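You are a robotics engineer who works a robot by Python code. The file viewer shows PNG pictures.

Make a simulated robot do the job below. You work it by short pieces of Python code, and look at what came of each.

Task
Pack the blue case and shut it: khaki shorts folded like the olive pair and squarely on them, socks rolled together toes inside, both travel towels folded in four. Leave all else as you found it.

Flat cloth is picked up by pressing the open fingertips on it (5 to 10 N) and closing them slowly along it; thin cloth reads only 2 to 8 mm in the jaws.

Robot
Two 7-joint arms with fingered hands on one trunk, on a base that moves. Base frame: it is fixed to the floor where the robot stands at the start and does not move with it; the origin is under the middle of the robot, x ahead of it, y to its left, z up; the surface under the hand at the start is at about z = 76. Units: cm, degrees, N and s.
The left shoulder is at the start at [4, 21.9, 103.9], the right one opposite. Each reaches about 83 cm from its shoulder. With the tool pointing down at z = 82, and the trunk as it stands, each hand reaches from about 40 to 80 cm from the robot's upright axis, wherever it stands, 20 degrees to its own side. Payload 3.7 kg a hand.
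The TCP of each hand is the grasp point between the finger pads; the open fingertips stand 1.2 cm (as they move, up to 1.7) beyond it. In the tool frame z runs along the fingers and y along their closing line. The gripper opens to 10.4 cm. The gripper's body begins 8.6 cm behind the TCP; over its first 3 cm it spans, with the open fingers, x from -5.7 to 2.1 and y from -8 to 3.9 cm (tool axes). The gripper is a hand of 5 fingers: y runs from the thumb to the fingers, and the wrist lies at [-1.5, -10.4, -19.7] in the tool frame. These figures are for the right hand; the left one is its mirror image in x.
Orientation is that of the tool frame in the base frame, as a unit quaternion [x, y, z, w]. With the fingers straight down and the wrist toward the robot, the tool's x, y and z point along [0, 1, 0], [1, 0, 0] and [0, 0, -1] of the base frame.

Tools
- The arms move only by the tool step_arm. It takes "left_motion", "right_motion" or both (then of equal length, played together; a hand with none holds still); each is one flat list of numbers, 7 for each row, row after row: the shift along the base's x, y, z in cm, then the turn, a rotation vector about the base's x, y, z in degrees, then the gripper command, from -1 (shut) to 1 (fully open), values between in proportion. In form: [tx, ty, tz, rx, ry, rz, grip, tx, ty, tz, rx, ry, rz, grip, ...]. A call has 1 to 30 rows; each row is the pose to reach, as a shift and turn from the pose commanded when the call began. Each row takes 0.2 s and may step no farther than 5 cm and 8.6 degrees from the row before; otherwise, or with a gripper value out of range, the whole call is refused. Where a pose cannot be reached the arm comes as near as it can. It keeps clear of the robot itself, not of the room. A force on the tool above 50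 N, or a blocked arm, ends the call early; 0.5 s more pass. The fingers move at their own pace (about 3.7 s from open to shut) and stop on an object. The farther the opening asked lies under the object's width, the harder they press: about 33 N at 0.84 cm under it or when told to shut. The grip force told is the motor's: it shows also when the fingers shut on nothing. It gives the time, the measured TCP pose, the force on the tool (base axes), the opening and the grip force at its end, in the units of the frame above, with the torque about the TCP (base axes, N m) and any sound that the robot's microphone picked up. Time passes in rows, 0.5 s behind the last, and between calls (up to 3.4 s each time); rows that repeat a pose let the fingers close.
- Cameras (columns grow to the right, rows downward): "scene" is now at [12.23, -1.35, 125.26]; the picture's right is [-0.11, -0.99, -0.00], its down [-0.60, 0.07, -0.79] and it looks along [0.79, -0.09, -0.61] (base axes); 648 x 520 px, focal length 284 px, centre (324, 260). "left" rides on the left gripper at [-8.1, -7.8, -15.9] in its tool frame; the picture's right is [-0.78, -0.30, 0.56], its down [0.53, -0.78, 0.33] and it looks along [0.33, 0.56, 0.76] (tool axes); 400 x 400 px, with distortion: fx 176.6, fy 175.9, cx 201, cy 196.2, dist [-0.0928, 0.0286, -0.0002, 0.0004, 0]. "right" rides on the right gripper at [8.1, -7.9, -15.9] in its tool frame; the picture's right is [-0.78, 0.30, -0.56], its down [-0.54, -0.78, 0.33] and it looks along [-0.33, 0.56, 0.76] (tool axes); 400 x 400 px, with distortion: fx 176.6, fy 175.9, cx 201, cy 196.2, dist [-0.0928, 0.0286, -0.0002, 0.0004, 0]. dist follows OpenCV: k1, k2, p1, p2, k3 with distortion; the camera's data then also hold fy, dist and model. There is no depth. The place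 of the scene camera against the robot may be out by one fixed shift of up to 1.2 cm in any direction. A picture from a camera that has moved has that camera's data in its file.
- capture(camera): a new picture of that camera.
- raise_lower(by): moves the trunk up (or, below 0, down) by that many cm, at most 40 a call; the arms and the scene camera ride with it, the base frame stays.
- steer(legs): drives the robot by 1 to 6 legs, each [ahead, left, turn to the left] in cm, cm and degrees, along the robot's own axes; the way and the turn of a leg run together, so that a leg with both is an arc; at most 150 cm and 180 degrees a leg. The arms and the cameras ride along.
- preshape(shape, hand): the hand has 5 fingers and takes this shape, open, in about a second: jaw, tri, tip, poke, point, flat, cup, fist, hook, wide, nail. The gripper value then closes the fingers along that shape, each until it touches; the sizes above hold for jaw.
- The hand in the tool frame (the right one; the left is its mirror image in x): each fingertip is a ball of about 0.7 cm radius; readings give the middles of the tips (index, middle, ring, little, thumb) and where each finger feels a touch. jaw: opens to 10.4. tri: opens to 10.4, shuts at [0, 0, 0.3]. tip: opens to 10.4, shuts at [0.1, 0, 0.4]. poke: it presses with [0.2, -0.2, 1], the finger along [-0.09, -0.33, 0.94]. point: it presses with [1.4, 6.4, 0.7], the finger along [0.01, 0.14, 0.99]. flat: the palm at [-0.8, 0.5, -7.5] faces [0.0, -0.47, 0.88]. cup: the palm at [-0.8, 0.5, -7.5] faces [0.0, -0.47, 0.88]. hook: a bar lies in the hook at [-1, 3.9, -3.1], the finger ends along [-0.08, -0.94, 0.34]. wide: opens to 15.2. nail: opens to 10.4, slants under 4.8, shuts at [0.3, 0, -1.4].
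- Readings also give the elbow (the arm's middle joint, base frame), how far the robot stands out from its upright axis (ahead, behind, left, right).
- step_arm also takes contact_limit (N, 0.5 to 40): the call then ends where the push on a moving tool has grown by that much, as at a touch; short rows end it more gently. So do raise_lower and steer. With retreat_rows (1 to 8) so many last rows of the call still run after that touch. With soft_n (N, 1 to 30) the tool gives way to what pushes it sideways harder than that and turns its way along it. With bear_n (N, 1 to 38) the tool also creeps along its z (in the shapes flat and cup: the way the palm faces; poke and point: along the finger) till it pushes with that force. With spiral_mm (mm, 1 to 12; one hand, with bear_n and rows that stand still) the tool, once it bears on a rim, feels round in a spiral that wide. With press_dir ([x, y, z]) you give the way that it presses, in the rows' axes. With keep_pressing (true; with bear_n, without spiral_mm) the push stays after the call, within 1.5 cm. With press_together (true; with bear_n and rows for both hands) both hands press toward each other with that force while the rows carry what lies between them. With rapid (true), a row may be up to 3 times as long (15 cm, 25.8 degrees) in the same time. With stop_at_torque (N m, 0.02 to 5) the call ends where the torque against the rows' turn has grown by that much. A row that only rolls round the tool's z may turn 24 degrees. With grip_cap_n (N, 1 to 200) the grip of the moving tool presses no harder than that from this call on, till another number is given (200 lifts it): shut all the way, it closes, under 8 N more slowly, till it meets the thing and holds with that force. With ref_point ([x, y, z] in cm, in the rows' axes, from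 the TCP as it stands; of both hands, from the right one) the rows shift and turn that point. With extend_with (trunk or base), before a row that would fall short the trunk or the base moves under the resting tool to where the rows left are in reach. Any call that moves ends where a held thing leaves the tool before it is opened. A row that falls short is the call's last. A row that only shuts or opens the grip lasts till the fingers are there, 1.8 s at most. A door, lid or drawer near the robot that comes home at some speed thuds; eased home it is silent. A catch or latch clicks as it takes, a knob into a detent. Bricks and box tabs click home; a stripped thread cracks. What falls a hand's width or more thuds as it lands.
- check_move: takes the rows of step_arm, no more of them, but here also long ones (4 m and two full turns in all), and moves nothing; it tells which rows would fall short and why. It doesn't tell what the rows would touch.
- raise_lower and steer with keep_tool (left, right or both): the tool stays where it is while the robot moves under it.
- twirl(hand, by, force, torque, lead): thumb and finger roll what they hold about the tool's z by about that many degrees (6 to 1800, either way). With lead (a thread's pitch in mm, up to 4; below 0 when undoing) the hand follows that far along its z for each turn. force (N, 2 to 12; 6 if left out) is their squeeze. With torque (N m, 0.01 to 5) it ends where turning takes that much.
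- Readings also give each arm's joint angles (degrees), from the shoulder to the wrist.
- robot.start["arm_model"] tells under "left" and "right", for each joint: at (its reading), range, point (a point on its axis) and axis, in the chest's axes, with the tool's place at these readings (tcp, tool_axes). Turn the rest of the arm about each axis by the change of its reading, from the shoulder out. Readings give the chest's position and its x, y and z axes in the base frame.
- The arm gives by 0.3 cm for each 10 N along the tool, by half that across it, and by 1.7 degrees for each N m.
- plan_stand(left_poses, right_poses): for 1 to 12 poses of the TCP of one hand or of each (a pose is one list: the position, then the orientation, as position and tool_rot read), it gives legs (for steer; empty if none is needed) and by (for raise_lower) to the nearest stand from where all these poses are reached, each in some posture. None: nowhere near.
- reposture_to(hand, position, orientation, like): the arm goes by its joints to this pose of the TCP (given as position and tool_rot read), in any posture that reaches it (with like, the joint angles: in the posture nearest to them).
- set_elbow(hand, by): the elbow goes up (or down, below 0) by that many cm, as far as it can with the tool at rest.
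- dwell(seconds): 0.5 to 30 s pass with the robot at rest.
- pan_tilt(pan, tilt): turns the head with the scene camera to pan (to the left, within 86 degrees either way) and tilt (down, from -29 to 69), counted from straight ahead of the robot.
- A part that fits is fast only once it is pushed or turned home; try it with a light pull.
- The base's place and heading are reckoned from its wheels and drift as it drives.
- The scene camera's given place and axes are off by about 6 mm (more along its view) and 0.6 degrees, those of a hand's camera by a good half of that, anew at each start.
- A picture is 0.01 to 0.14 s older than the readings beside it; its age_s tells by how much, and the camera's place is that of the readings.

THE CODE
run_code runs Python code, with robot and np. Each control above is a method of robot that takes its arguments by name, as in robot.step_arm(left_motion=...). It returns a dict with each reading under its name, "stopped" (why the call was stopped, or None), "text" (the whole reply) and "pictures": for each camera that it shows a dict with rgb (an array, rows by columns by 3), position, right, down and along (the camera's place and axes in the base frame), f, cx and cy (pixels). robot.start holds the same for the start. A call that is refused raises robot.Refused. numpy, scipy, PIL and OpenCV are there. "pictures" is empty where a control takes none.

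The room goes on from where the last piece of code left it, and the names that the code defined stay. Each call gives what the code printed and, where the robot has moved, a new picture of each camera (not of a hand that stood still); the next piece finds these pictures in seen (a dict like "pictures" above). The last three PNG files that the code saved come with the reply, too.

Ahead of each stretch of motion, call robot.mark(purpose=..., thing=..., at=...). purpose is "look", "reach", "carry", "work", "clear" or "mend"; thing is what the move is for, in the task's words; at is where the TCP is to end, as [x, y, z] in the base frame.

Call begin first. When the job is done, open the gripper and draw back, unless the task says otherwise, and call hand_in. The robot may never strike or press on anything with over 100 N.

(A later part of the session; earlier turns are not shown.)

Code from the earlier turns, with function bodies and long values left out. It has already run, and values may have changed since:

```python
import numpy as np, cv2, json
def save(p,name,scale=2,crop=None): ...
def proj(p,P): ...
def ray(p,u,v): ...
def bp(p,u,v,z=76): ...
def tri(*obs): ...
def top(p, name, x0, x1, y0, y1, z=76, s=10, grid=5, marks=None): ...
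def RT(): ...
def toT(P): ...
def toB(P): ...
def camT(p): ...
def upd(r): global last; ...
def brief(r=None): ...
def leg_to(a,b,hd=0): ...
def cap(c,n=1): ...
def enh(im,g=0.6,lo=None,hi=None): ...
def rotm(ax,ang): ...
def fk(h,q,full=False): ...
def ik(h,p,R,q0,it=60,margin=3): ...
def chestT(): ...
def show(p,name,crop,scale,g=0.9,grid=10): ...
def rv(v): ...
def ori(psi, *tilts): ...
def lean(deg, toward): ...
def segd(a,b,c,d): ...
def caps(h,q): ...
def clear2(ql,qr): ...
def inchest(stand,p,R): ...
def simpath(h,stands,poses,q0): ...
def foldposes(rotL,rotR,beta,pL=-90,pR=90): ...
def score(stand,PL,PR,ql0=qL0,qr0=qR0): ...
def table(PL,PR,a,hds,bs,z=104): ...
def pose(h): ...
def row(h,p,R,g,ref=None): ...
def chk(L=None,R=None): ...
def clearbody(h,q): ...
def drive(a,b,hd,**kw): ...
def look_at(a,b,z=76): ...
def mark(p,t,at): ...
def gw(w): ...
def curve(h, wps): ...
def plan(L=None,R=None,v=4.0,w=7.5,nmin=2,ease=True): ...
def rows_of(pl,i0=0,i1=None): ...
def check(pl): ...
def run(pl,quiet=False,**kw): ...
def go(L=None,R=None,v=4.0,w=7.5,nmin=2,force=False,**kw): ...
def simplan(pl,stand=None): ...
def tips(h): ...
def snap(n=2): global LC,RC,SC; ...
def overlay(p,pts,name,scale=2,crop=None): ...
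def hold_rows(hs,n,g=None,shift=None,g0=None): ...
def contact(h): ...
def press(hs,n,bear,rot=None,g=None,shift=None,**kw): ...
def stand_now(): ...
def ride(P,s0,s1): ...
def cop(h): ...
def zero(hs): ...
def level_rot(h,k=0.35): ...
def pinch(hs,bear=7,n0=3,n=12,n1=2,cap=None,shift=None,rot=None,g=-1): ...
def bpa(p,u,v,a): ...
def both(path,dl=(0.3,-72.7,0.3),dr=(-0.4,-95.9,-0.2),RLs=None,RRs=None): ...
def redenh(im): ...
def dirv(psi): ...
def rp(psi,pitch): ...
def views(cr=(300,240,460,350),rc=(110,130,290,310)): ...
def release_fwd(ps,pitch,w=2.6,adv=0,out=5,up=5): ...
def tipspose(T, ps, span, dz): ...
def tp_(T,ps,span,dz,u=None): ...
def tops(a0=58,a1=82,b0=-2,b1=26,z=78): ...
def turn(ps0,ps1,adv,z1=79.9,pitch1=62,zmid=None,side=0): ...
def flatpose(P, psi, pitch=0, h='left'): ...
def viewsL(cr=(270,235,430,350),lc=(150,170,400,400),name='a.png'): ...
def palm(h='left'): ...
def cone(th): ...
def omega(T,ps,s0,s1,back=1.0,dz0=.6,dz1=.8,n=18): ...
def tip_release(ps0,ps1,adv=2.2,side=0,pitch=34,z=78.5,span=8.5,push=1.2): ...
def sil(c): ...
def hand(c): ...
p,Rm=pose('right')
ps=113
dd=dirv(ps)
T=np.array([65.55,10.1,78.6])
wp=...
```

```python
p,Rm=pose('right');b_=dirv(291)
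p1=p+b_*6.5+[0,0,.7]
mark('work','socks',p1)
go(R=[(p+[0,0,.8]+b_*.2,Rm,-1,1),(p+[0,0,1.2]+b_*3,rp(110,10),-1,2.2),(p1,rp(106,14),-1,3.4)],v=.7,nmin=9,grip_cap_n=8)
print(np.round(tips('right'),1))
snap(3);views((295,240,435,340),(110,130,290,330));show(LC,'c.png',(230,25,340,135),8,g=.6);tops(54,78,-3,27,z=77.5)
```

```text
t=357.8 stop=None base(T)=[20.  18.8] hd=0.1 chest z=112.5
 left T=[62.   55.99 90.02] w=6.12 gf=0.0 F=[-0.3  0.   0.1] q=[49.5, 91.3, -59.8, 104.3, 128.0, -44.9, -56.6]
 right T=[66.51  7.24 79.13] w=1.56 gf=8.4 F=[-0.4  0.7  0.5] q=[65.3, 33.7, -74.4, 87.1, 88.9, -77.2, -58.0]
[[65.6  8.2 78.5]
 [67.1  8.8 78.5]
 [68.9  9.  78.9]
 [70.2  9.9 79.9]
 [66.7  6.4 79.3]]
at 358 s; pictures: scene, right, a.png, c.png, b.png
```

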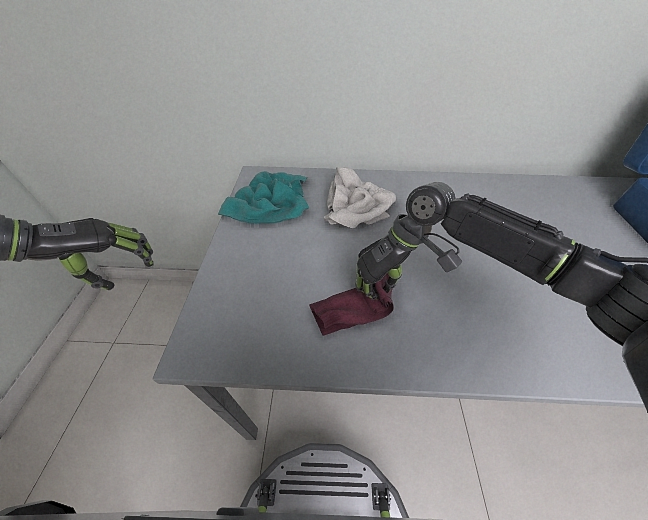

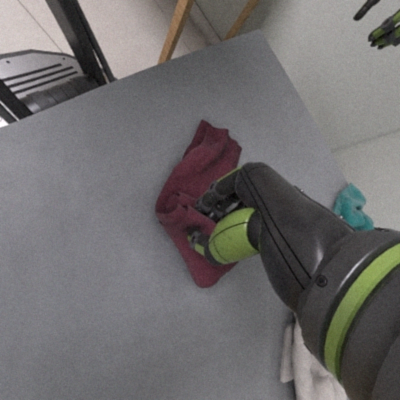

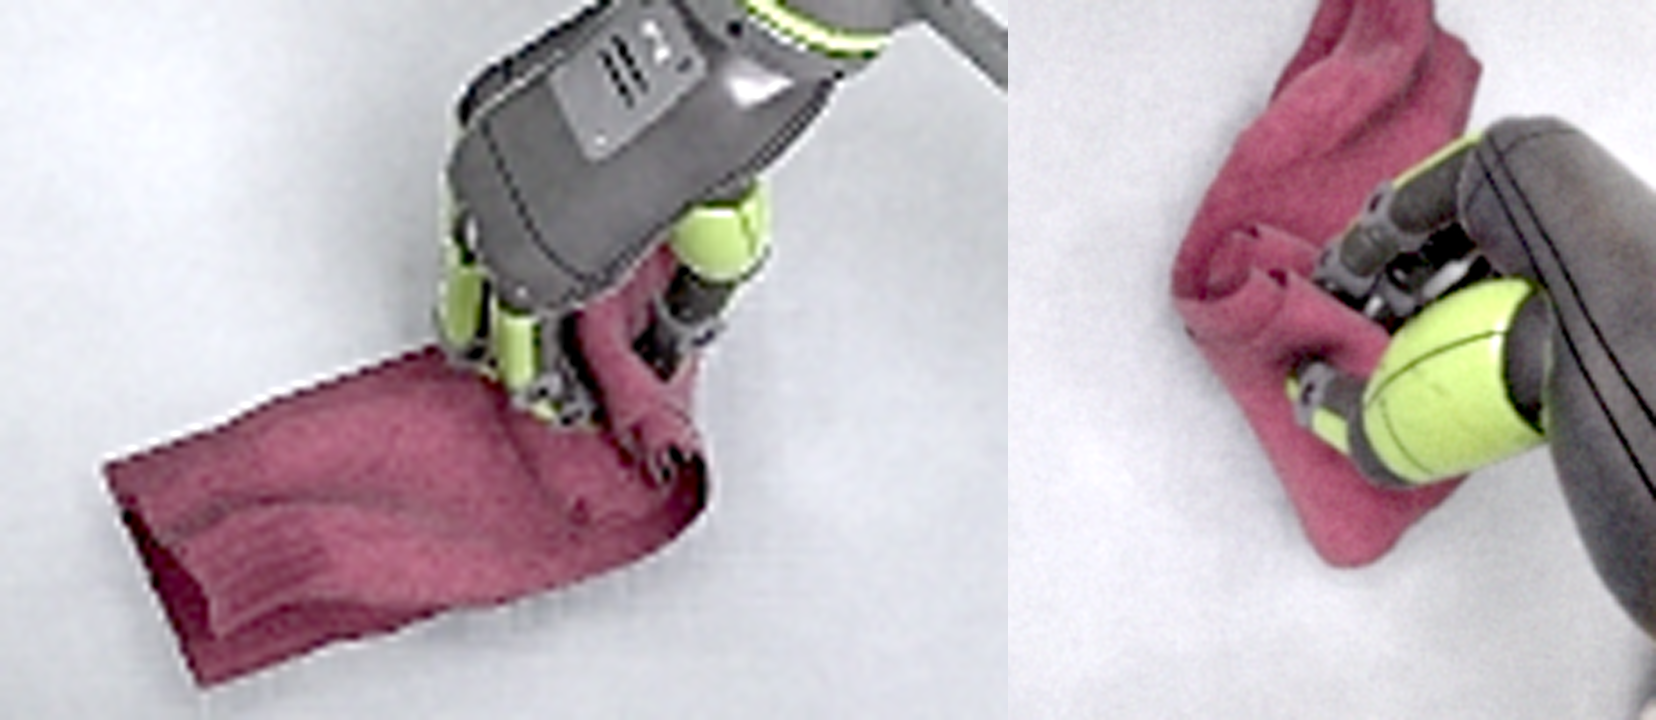

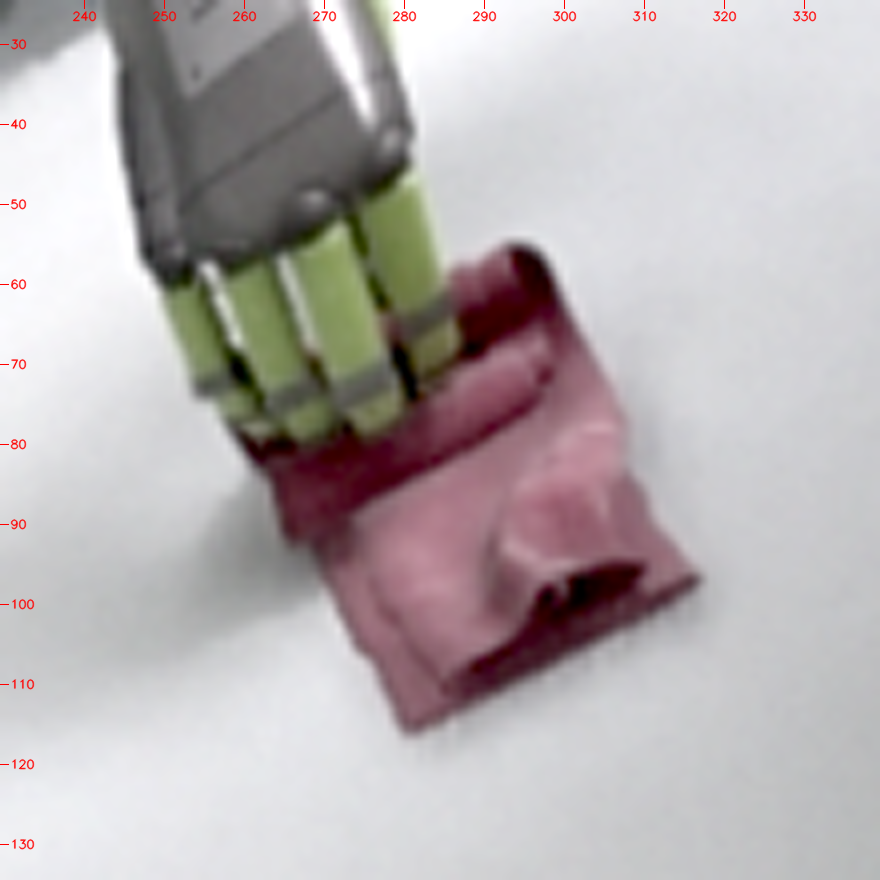

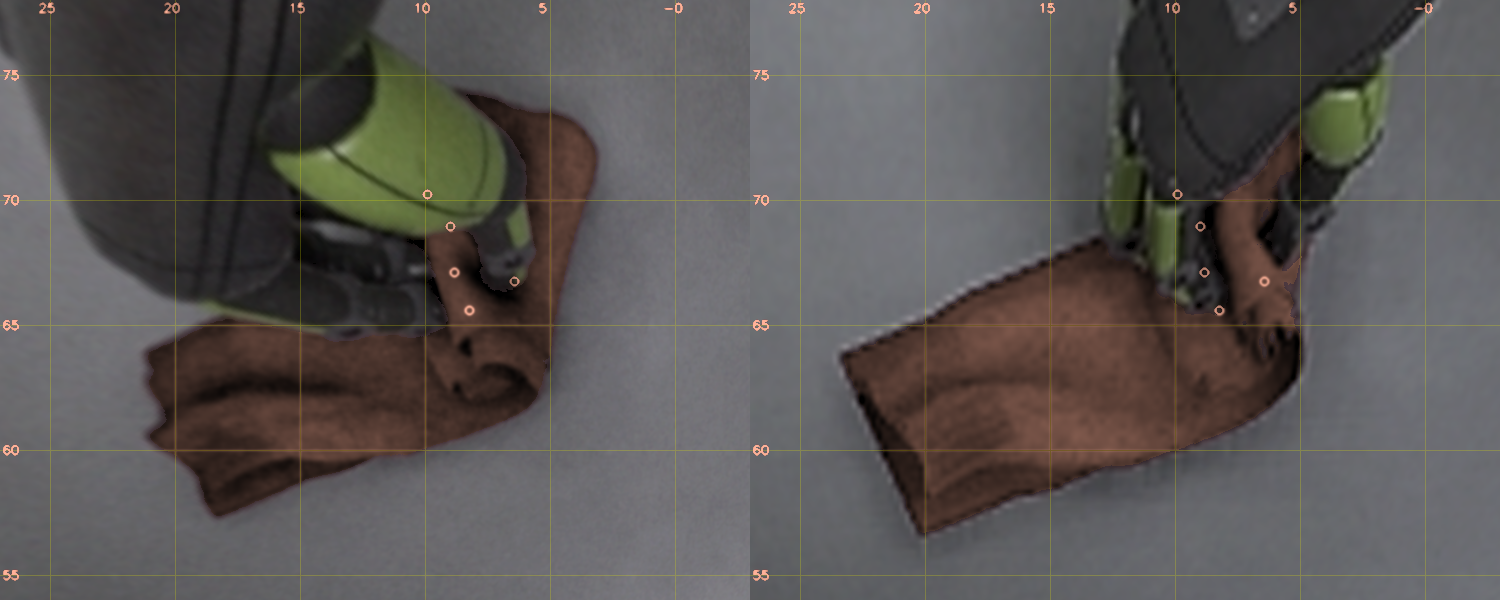

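```python
wp=[(np.array([66.4,7.6,80.1]),rp(107,29),-1,1),(np.array([65.8,9.3,80.7]),rp(109,47),-1,2),(np.array([64.9,11.7,80.3]),rp(111,57),-1,3),(np.array([64.0,14.0,79.5]),rp(113,58),-1,4)]
mark('work','socks',wp[-1][0])
go(R=wp,v=.8,w=5)
snap(3);views((290,245,430,345),(110,130,290,330));show(LC,'c.png',(230,25,340,135),8,g=.6);tops(54,78,-3,27,z=77.5);print(np.round(tips('right'),1))
```

```text
t=361.6 stop=None base(T)=[20.  18.8] hd=0.1 chest z=112.5
 left T=[62.   56.   90.02] w=6.12 gf=0.1 F=[-0.2 -0.3  0.1] q=[49.5, 91.3, -59.8, 104.5, 127.8, -44.9, -56.2]
 right T=[64.05 13.95 79.42] w=0.99 gf=7.9 F=[-0.1 -0.   0.2] q=[74.6, 4.5, -96.3, 83.7, 64.4, -99.0, -31.5]
[[63.4 14.  78.2]
 [65.  14.7 78.3]
 [66.5 15.2 78.7]
 [67.3 16.9 79.3]
 [64.3 13.3 80.1]]
at 368 s; pictures: scene, right, a.png, c.png, b.png
```

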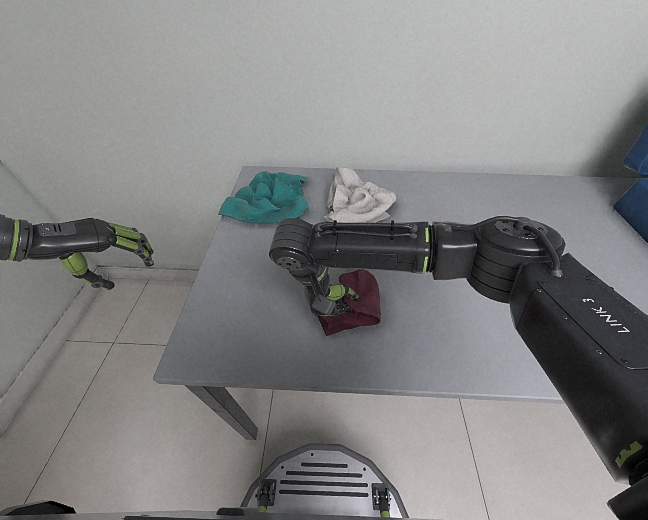

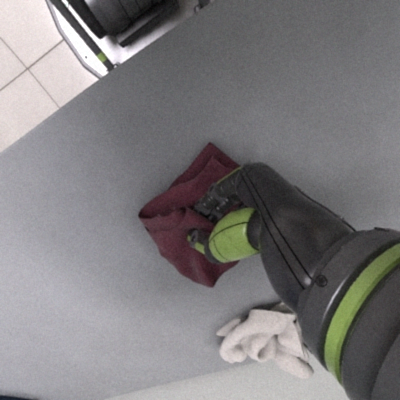

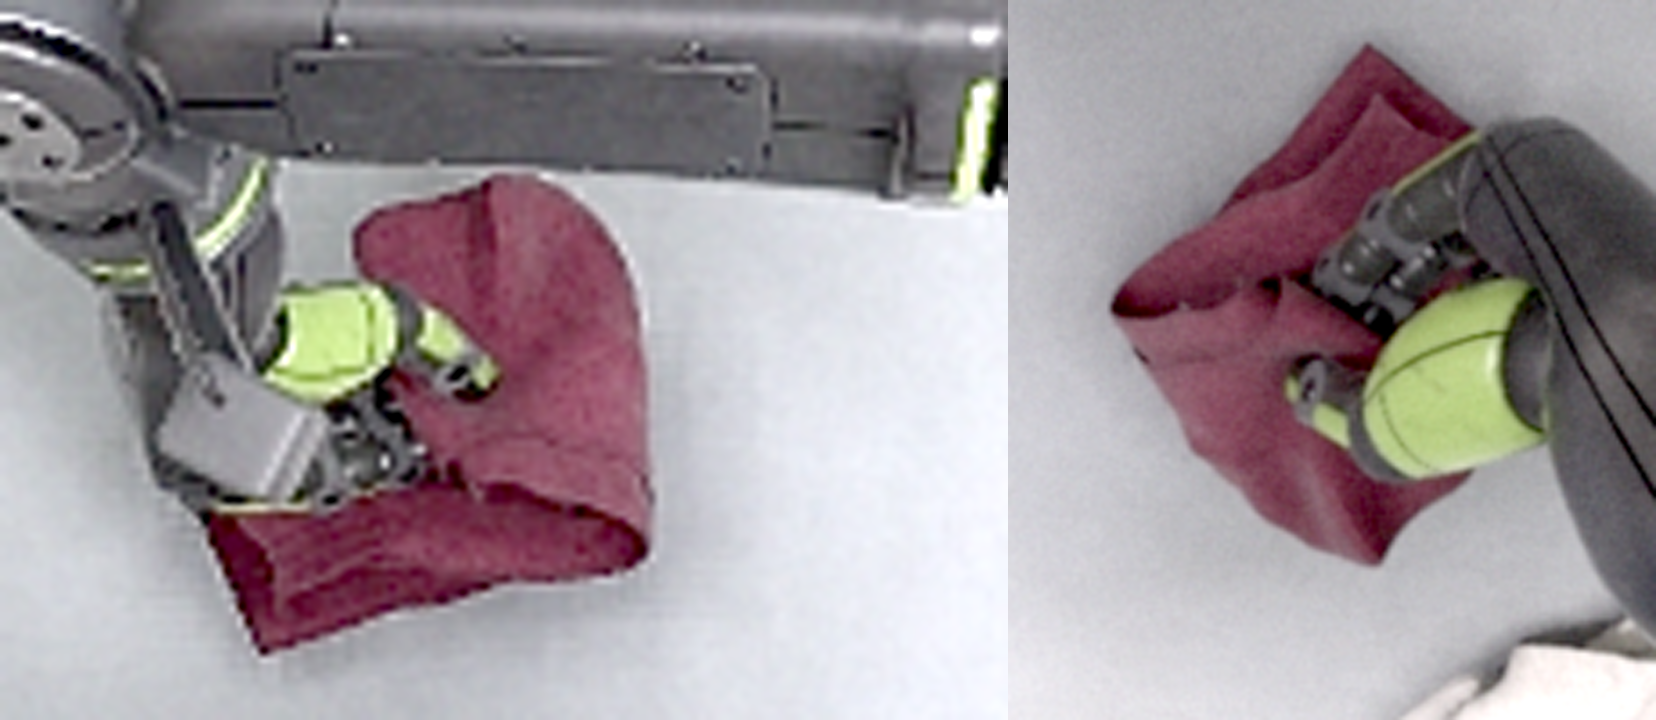

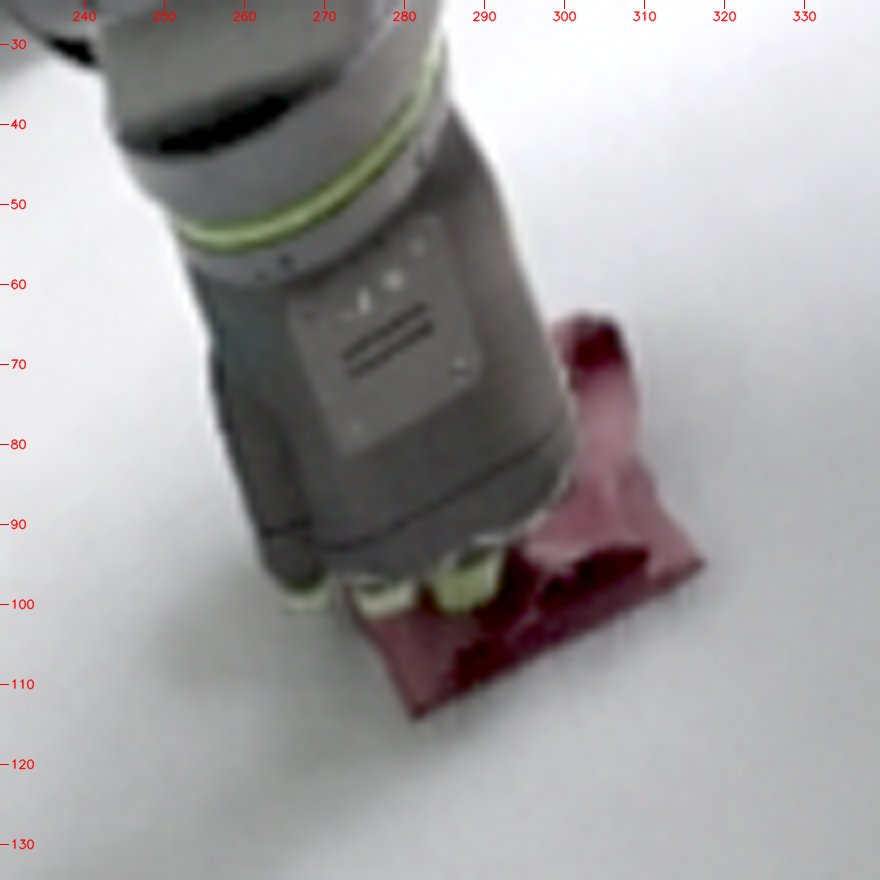

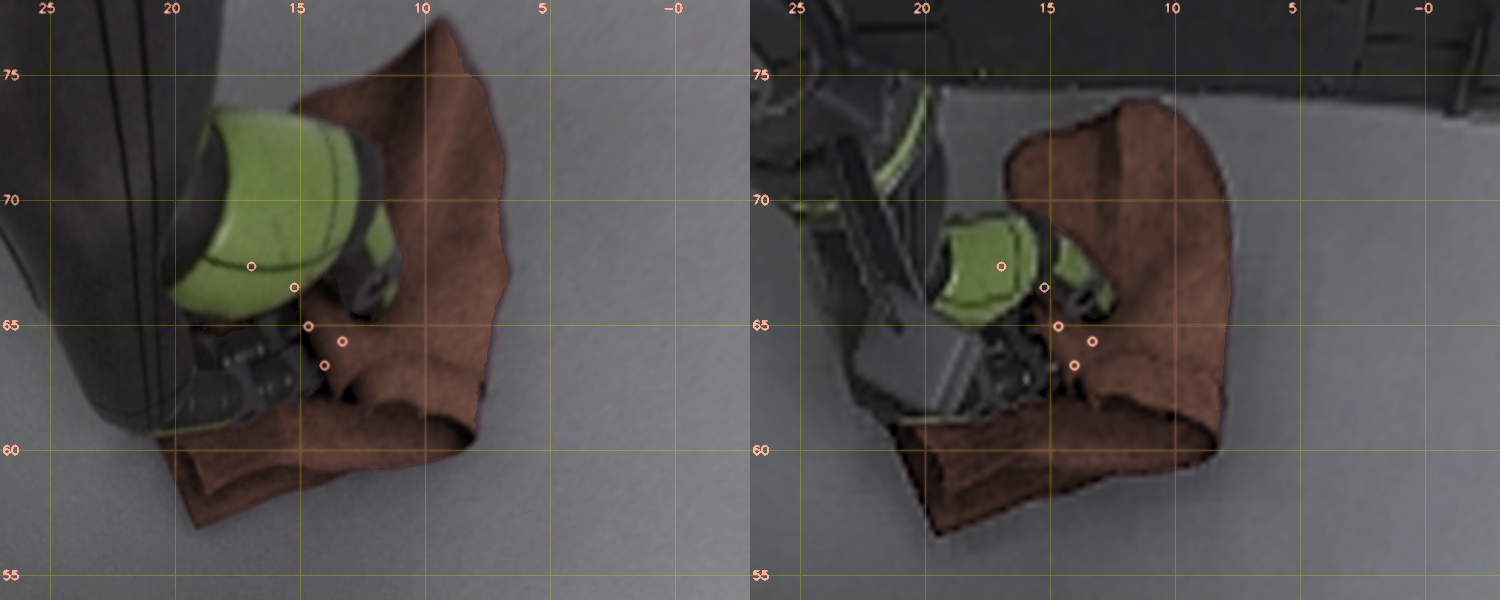

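```python
p,Rm=pose('right');y=Rm[:,1];z=Rm[:,2];dd=dirv(113)
wp=[(p,Rm,gw(1.0),.5),(p-y*.8,Rm,gw(2.7),1.6),(p-y*1.2+dd*1.5+[0,0,.15],rp(113,56),gw(3.6),2.5),(p-y*1.2+dd*3.3+[0,0,1.3],rp(113,50),gw(4.2),3.3),(p+dd*2+[0,0,6.3],rp(110,30),gw(4.6),4.3),(np.array([66,9.0,85.5]),rp(100,-10),gw(4.8),5.6)]
mark('reach','socks',wp[-1][0])
go(R=wp,v=1.6,w=6.5,nmin=15)
snap(3);views((290,245,430,345),(110,130,290,330));show(LC,'c.png',(230,25,340,135),8,g=.6);tops(54,78,-3,27,z=77.5);print(np.round(tips('right'),1))
```

```text
t=373.6 stop=None base(T)=[20.  18.8] hd=0.1 chest z=112.4
 left T=[62.01 55.99 90.05] w=6.12 gf=0.1 F=[-0.2  0.  -0.1] q=[49.6, 91.3, -59.8, 104.2, 128.1, -45.0, -56.5]
 right T=[66.03  9.02 85.6 ] w=4.71 gf=0.1 F=[-0.3  0.1 -0.5] q=[57.1, 38.8, -56.7, 88.6, 104.8, -75.2, -61.7]
[[64.9 12.  85.8]
 [66.6 12.3 85.7]
 [68.3 12.5 86.2]
 [69.8 12.7 87.4]
 [66.6  6.  84.8]]
at 374 s; pictures: scene, right, a.png, c.png, b.png
```

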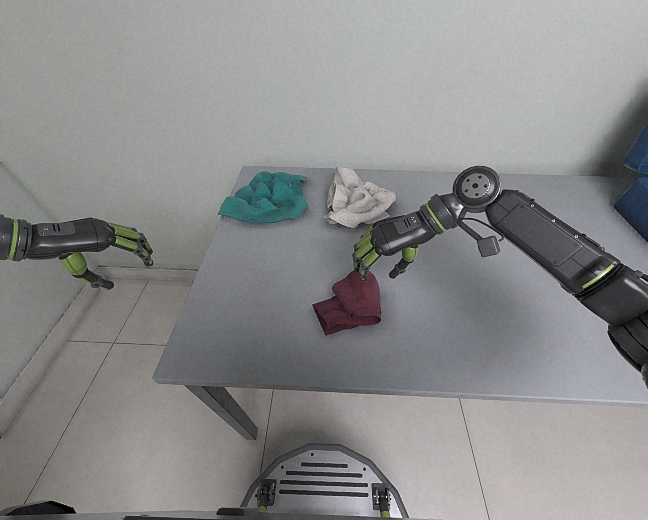

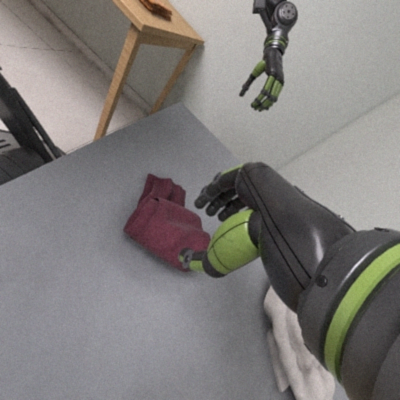

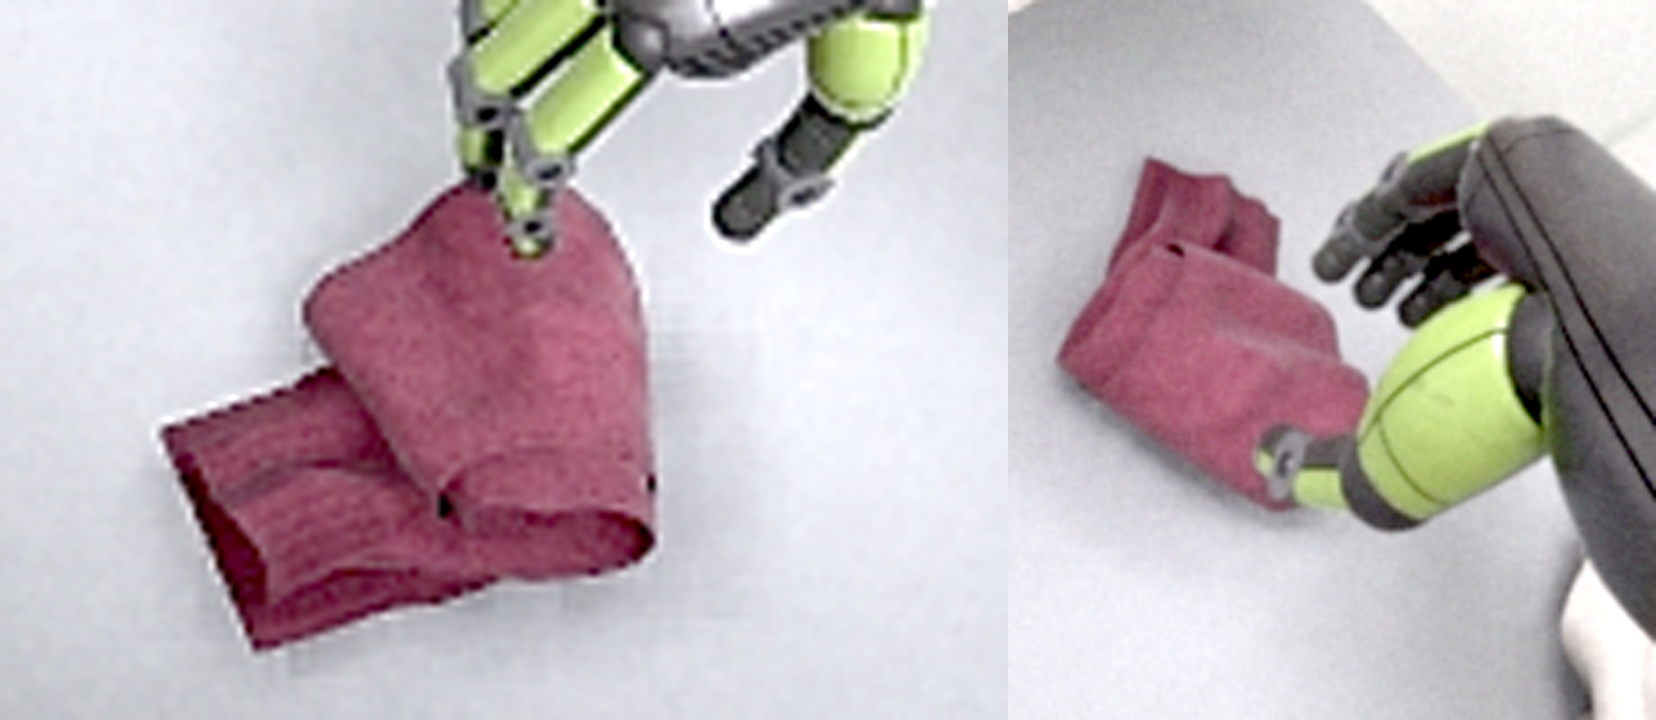

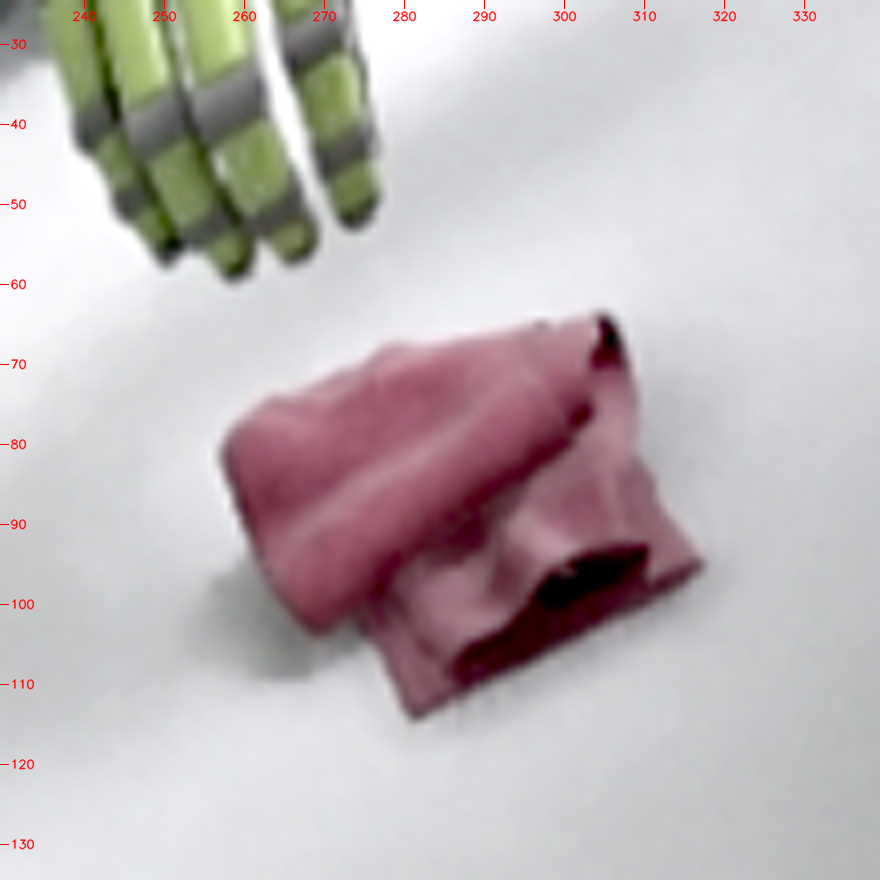

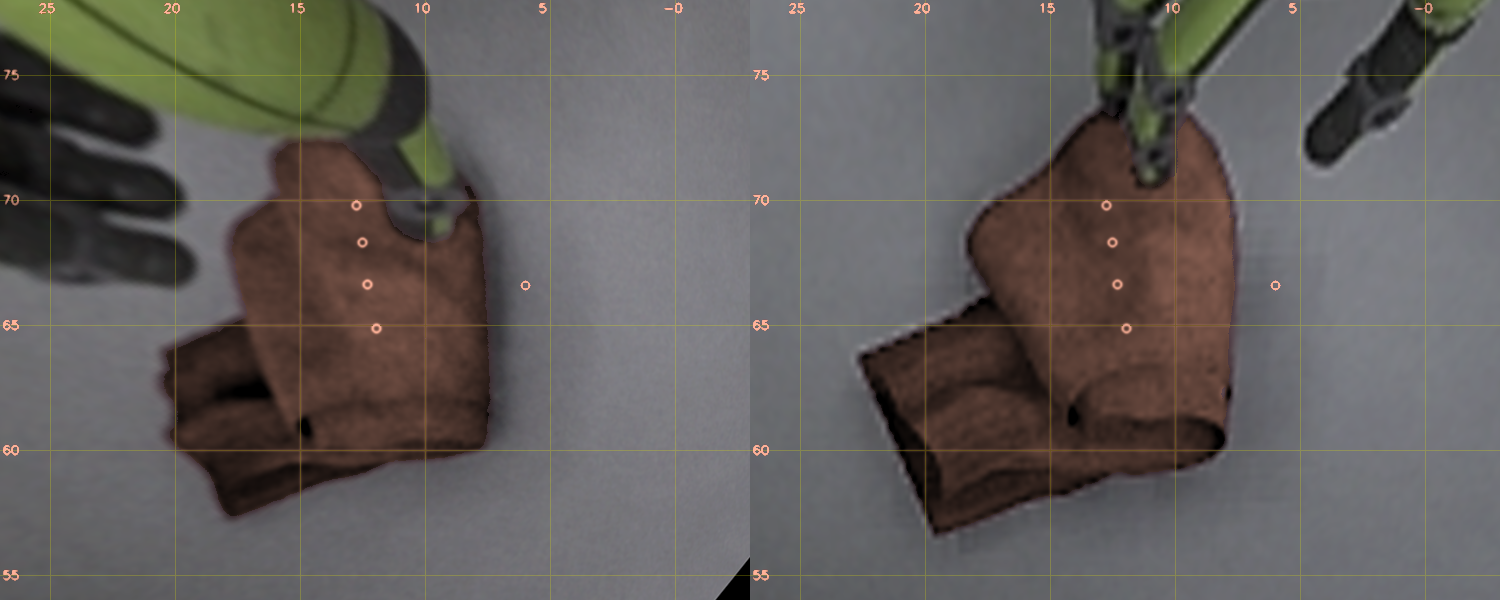

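```python
ps=103;dd=dirv(ps)
T=np.array([65.9,5.7,76.9])
wp=[tp_(T+[0,0,4.2],ps,7.4,1.7,1),tp_(T+[0,0,.2],ps,7.4,1.6,2.2),tp_(T+dd*1.2+[0,0,-.1],ps,6.0,1.2,3),tp_(T+dd*2.4+[0,0,0],ps,4.6,.8,4),tp_(T+dd*3.3+[0,0,.25],ps,3.5,.45,5)]
wp.append((wp[-1][0],wp[-1][1],gw(.6),6))
mark('work','socks',wp[-1][0])
go(R=wp,v=1.3,w=5,nmin=23,grip_cap_n=10)
print(np.round(tips('right'),1))
snap(3);views((290,245,430,345),(110,130,290,330));show(LC,'c.png',(230,25,340,135),8,g=.6);tops(54,78,-3,27,z=77.5)
```

```text
t=379.1 stop=None base(T)=[20.  18.8] hd=0.1 chest z=112.5
 left T=[61.97 56.   90.04] w=6.12 gf=0.1 F=[-0.3 -0.2 -0.1] q=[49.5, 91.2, -59.8, 104.2, 128.0, -44.9, -56.5]
 right T=[64.78 10.7  77.85] w=1.98 gf=10.3 F=[-0.8  1.3  4.7] q=[52.2, 34.7, -61.6, 84.0, 100.2, -71.5, -68.7]
[[63.8 12.2 77.8]
 [65.4 12.8 77.8]
 [67.1 12.7 78.1]
 [68.6 13.  79.2]
 [64.9  9.7 77.6]]
at 379 s; pictures: scene, right, a.png, c.png, b.png
```

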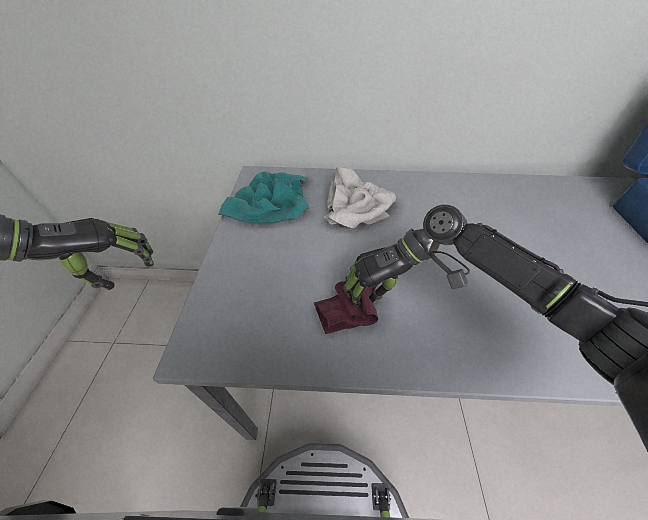

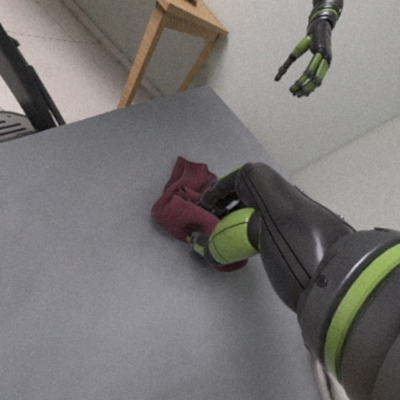

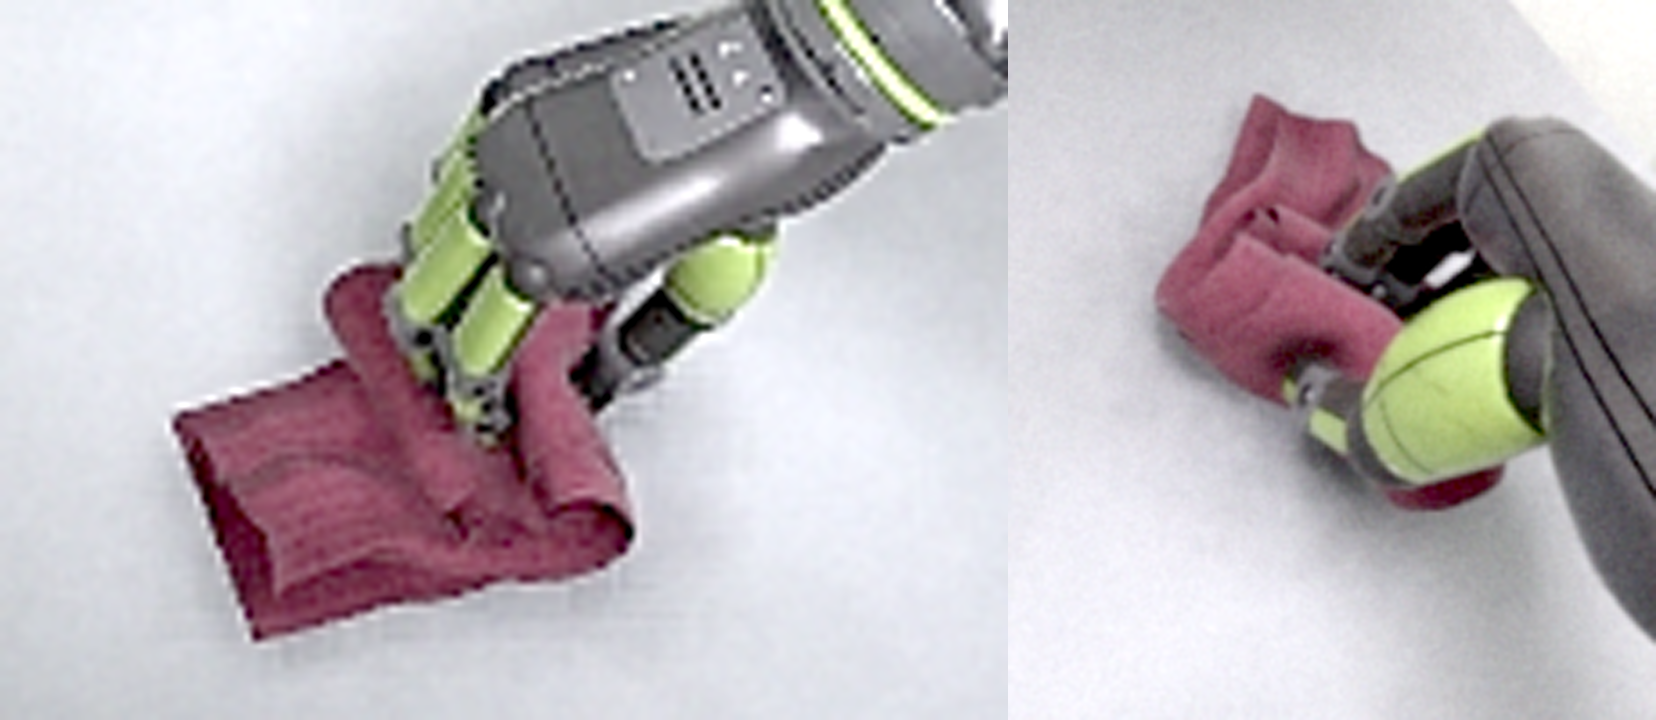

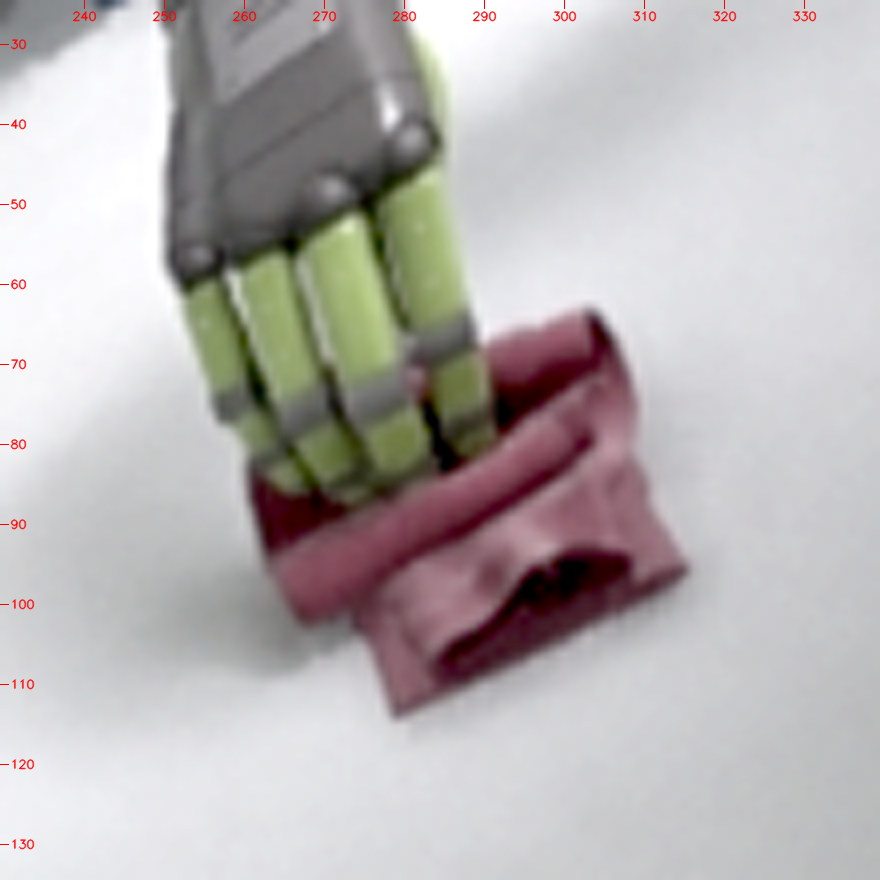

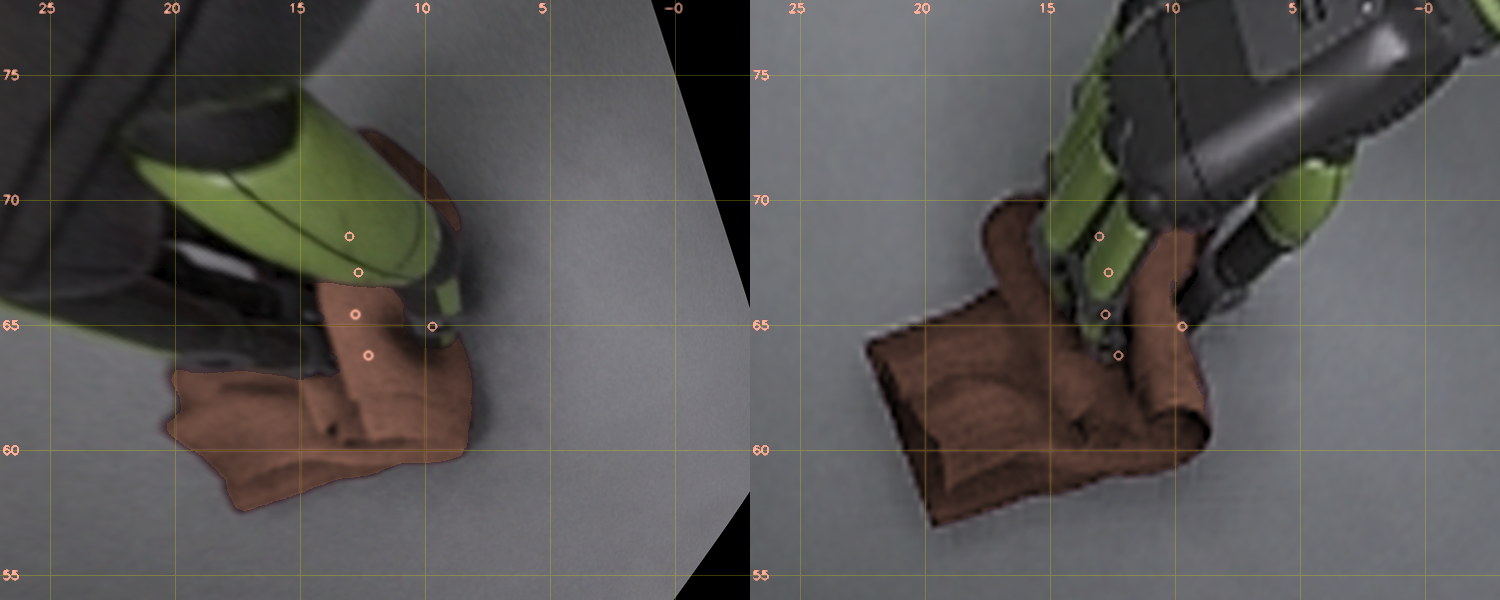

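```python
wp=[(np.array([64.7,11.1,79.4]),rp(104,11),-1,1),(np.array([64.2,12.5,80.7]),rp(107,35),-1,2),(np.array([63.1,15.0,81.1]),rp(111,53),-1,3),(np.array([61.6,17.8,80.5]),rp(115,60),-1,4),(np.array([60.1,20.6,79.6]),rp(118,60),-1,5)]
mark('work','socks',wp[-1][0])
go(R=wp,v=.9,w=5.5,grip_cap_n=10)
snap(3);views((270,250,410,350),(110,130,290,330));show(LC,'c.png',(230,25,340,135),8,g=.6);tops(52,76,3,33,z=77.5);print(np.round(tips('right'),1))
```

```text
t=383.7 stop=None base(T)=[20.  18.8] hd=0.1 chest z=112.5
 left T=[62.   56.01 90.03] w=6.12 gf=0.0 F=[-0.3 -0.1 -0.1] q=[49.6, 91.2, -59.8, 104.5, 127.7, -44.8, -56.1]
 right T=[60.11 20.45 79.32] w=1.79 gf=10.0 F=[ 0.2 -0.2  0.4] q=[71.0, -6.3, -95.8, 81.2, 60.6, -104.1, -29.0]
[[59.5 20.6 77.9]
 [60.8 21.4 77.7]
 [62.2 22.3 78.3]
 [63.1 24.  78.7]
 [60.3 19.8 80.1]]
at 386 s; pictures: scene, right, a.png, c.png, b.png
```

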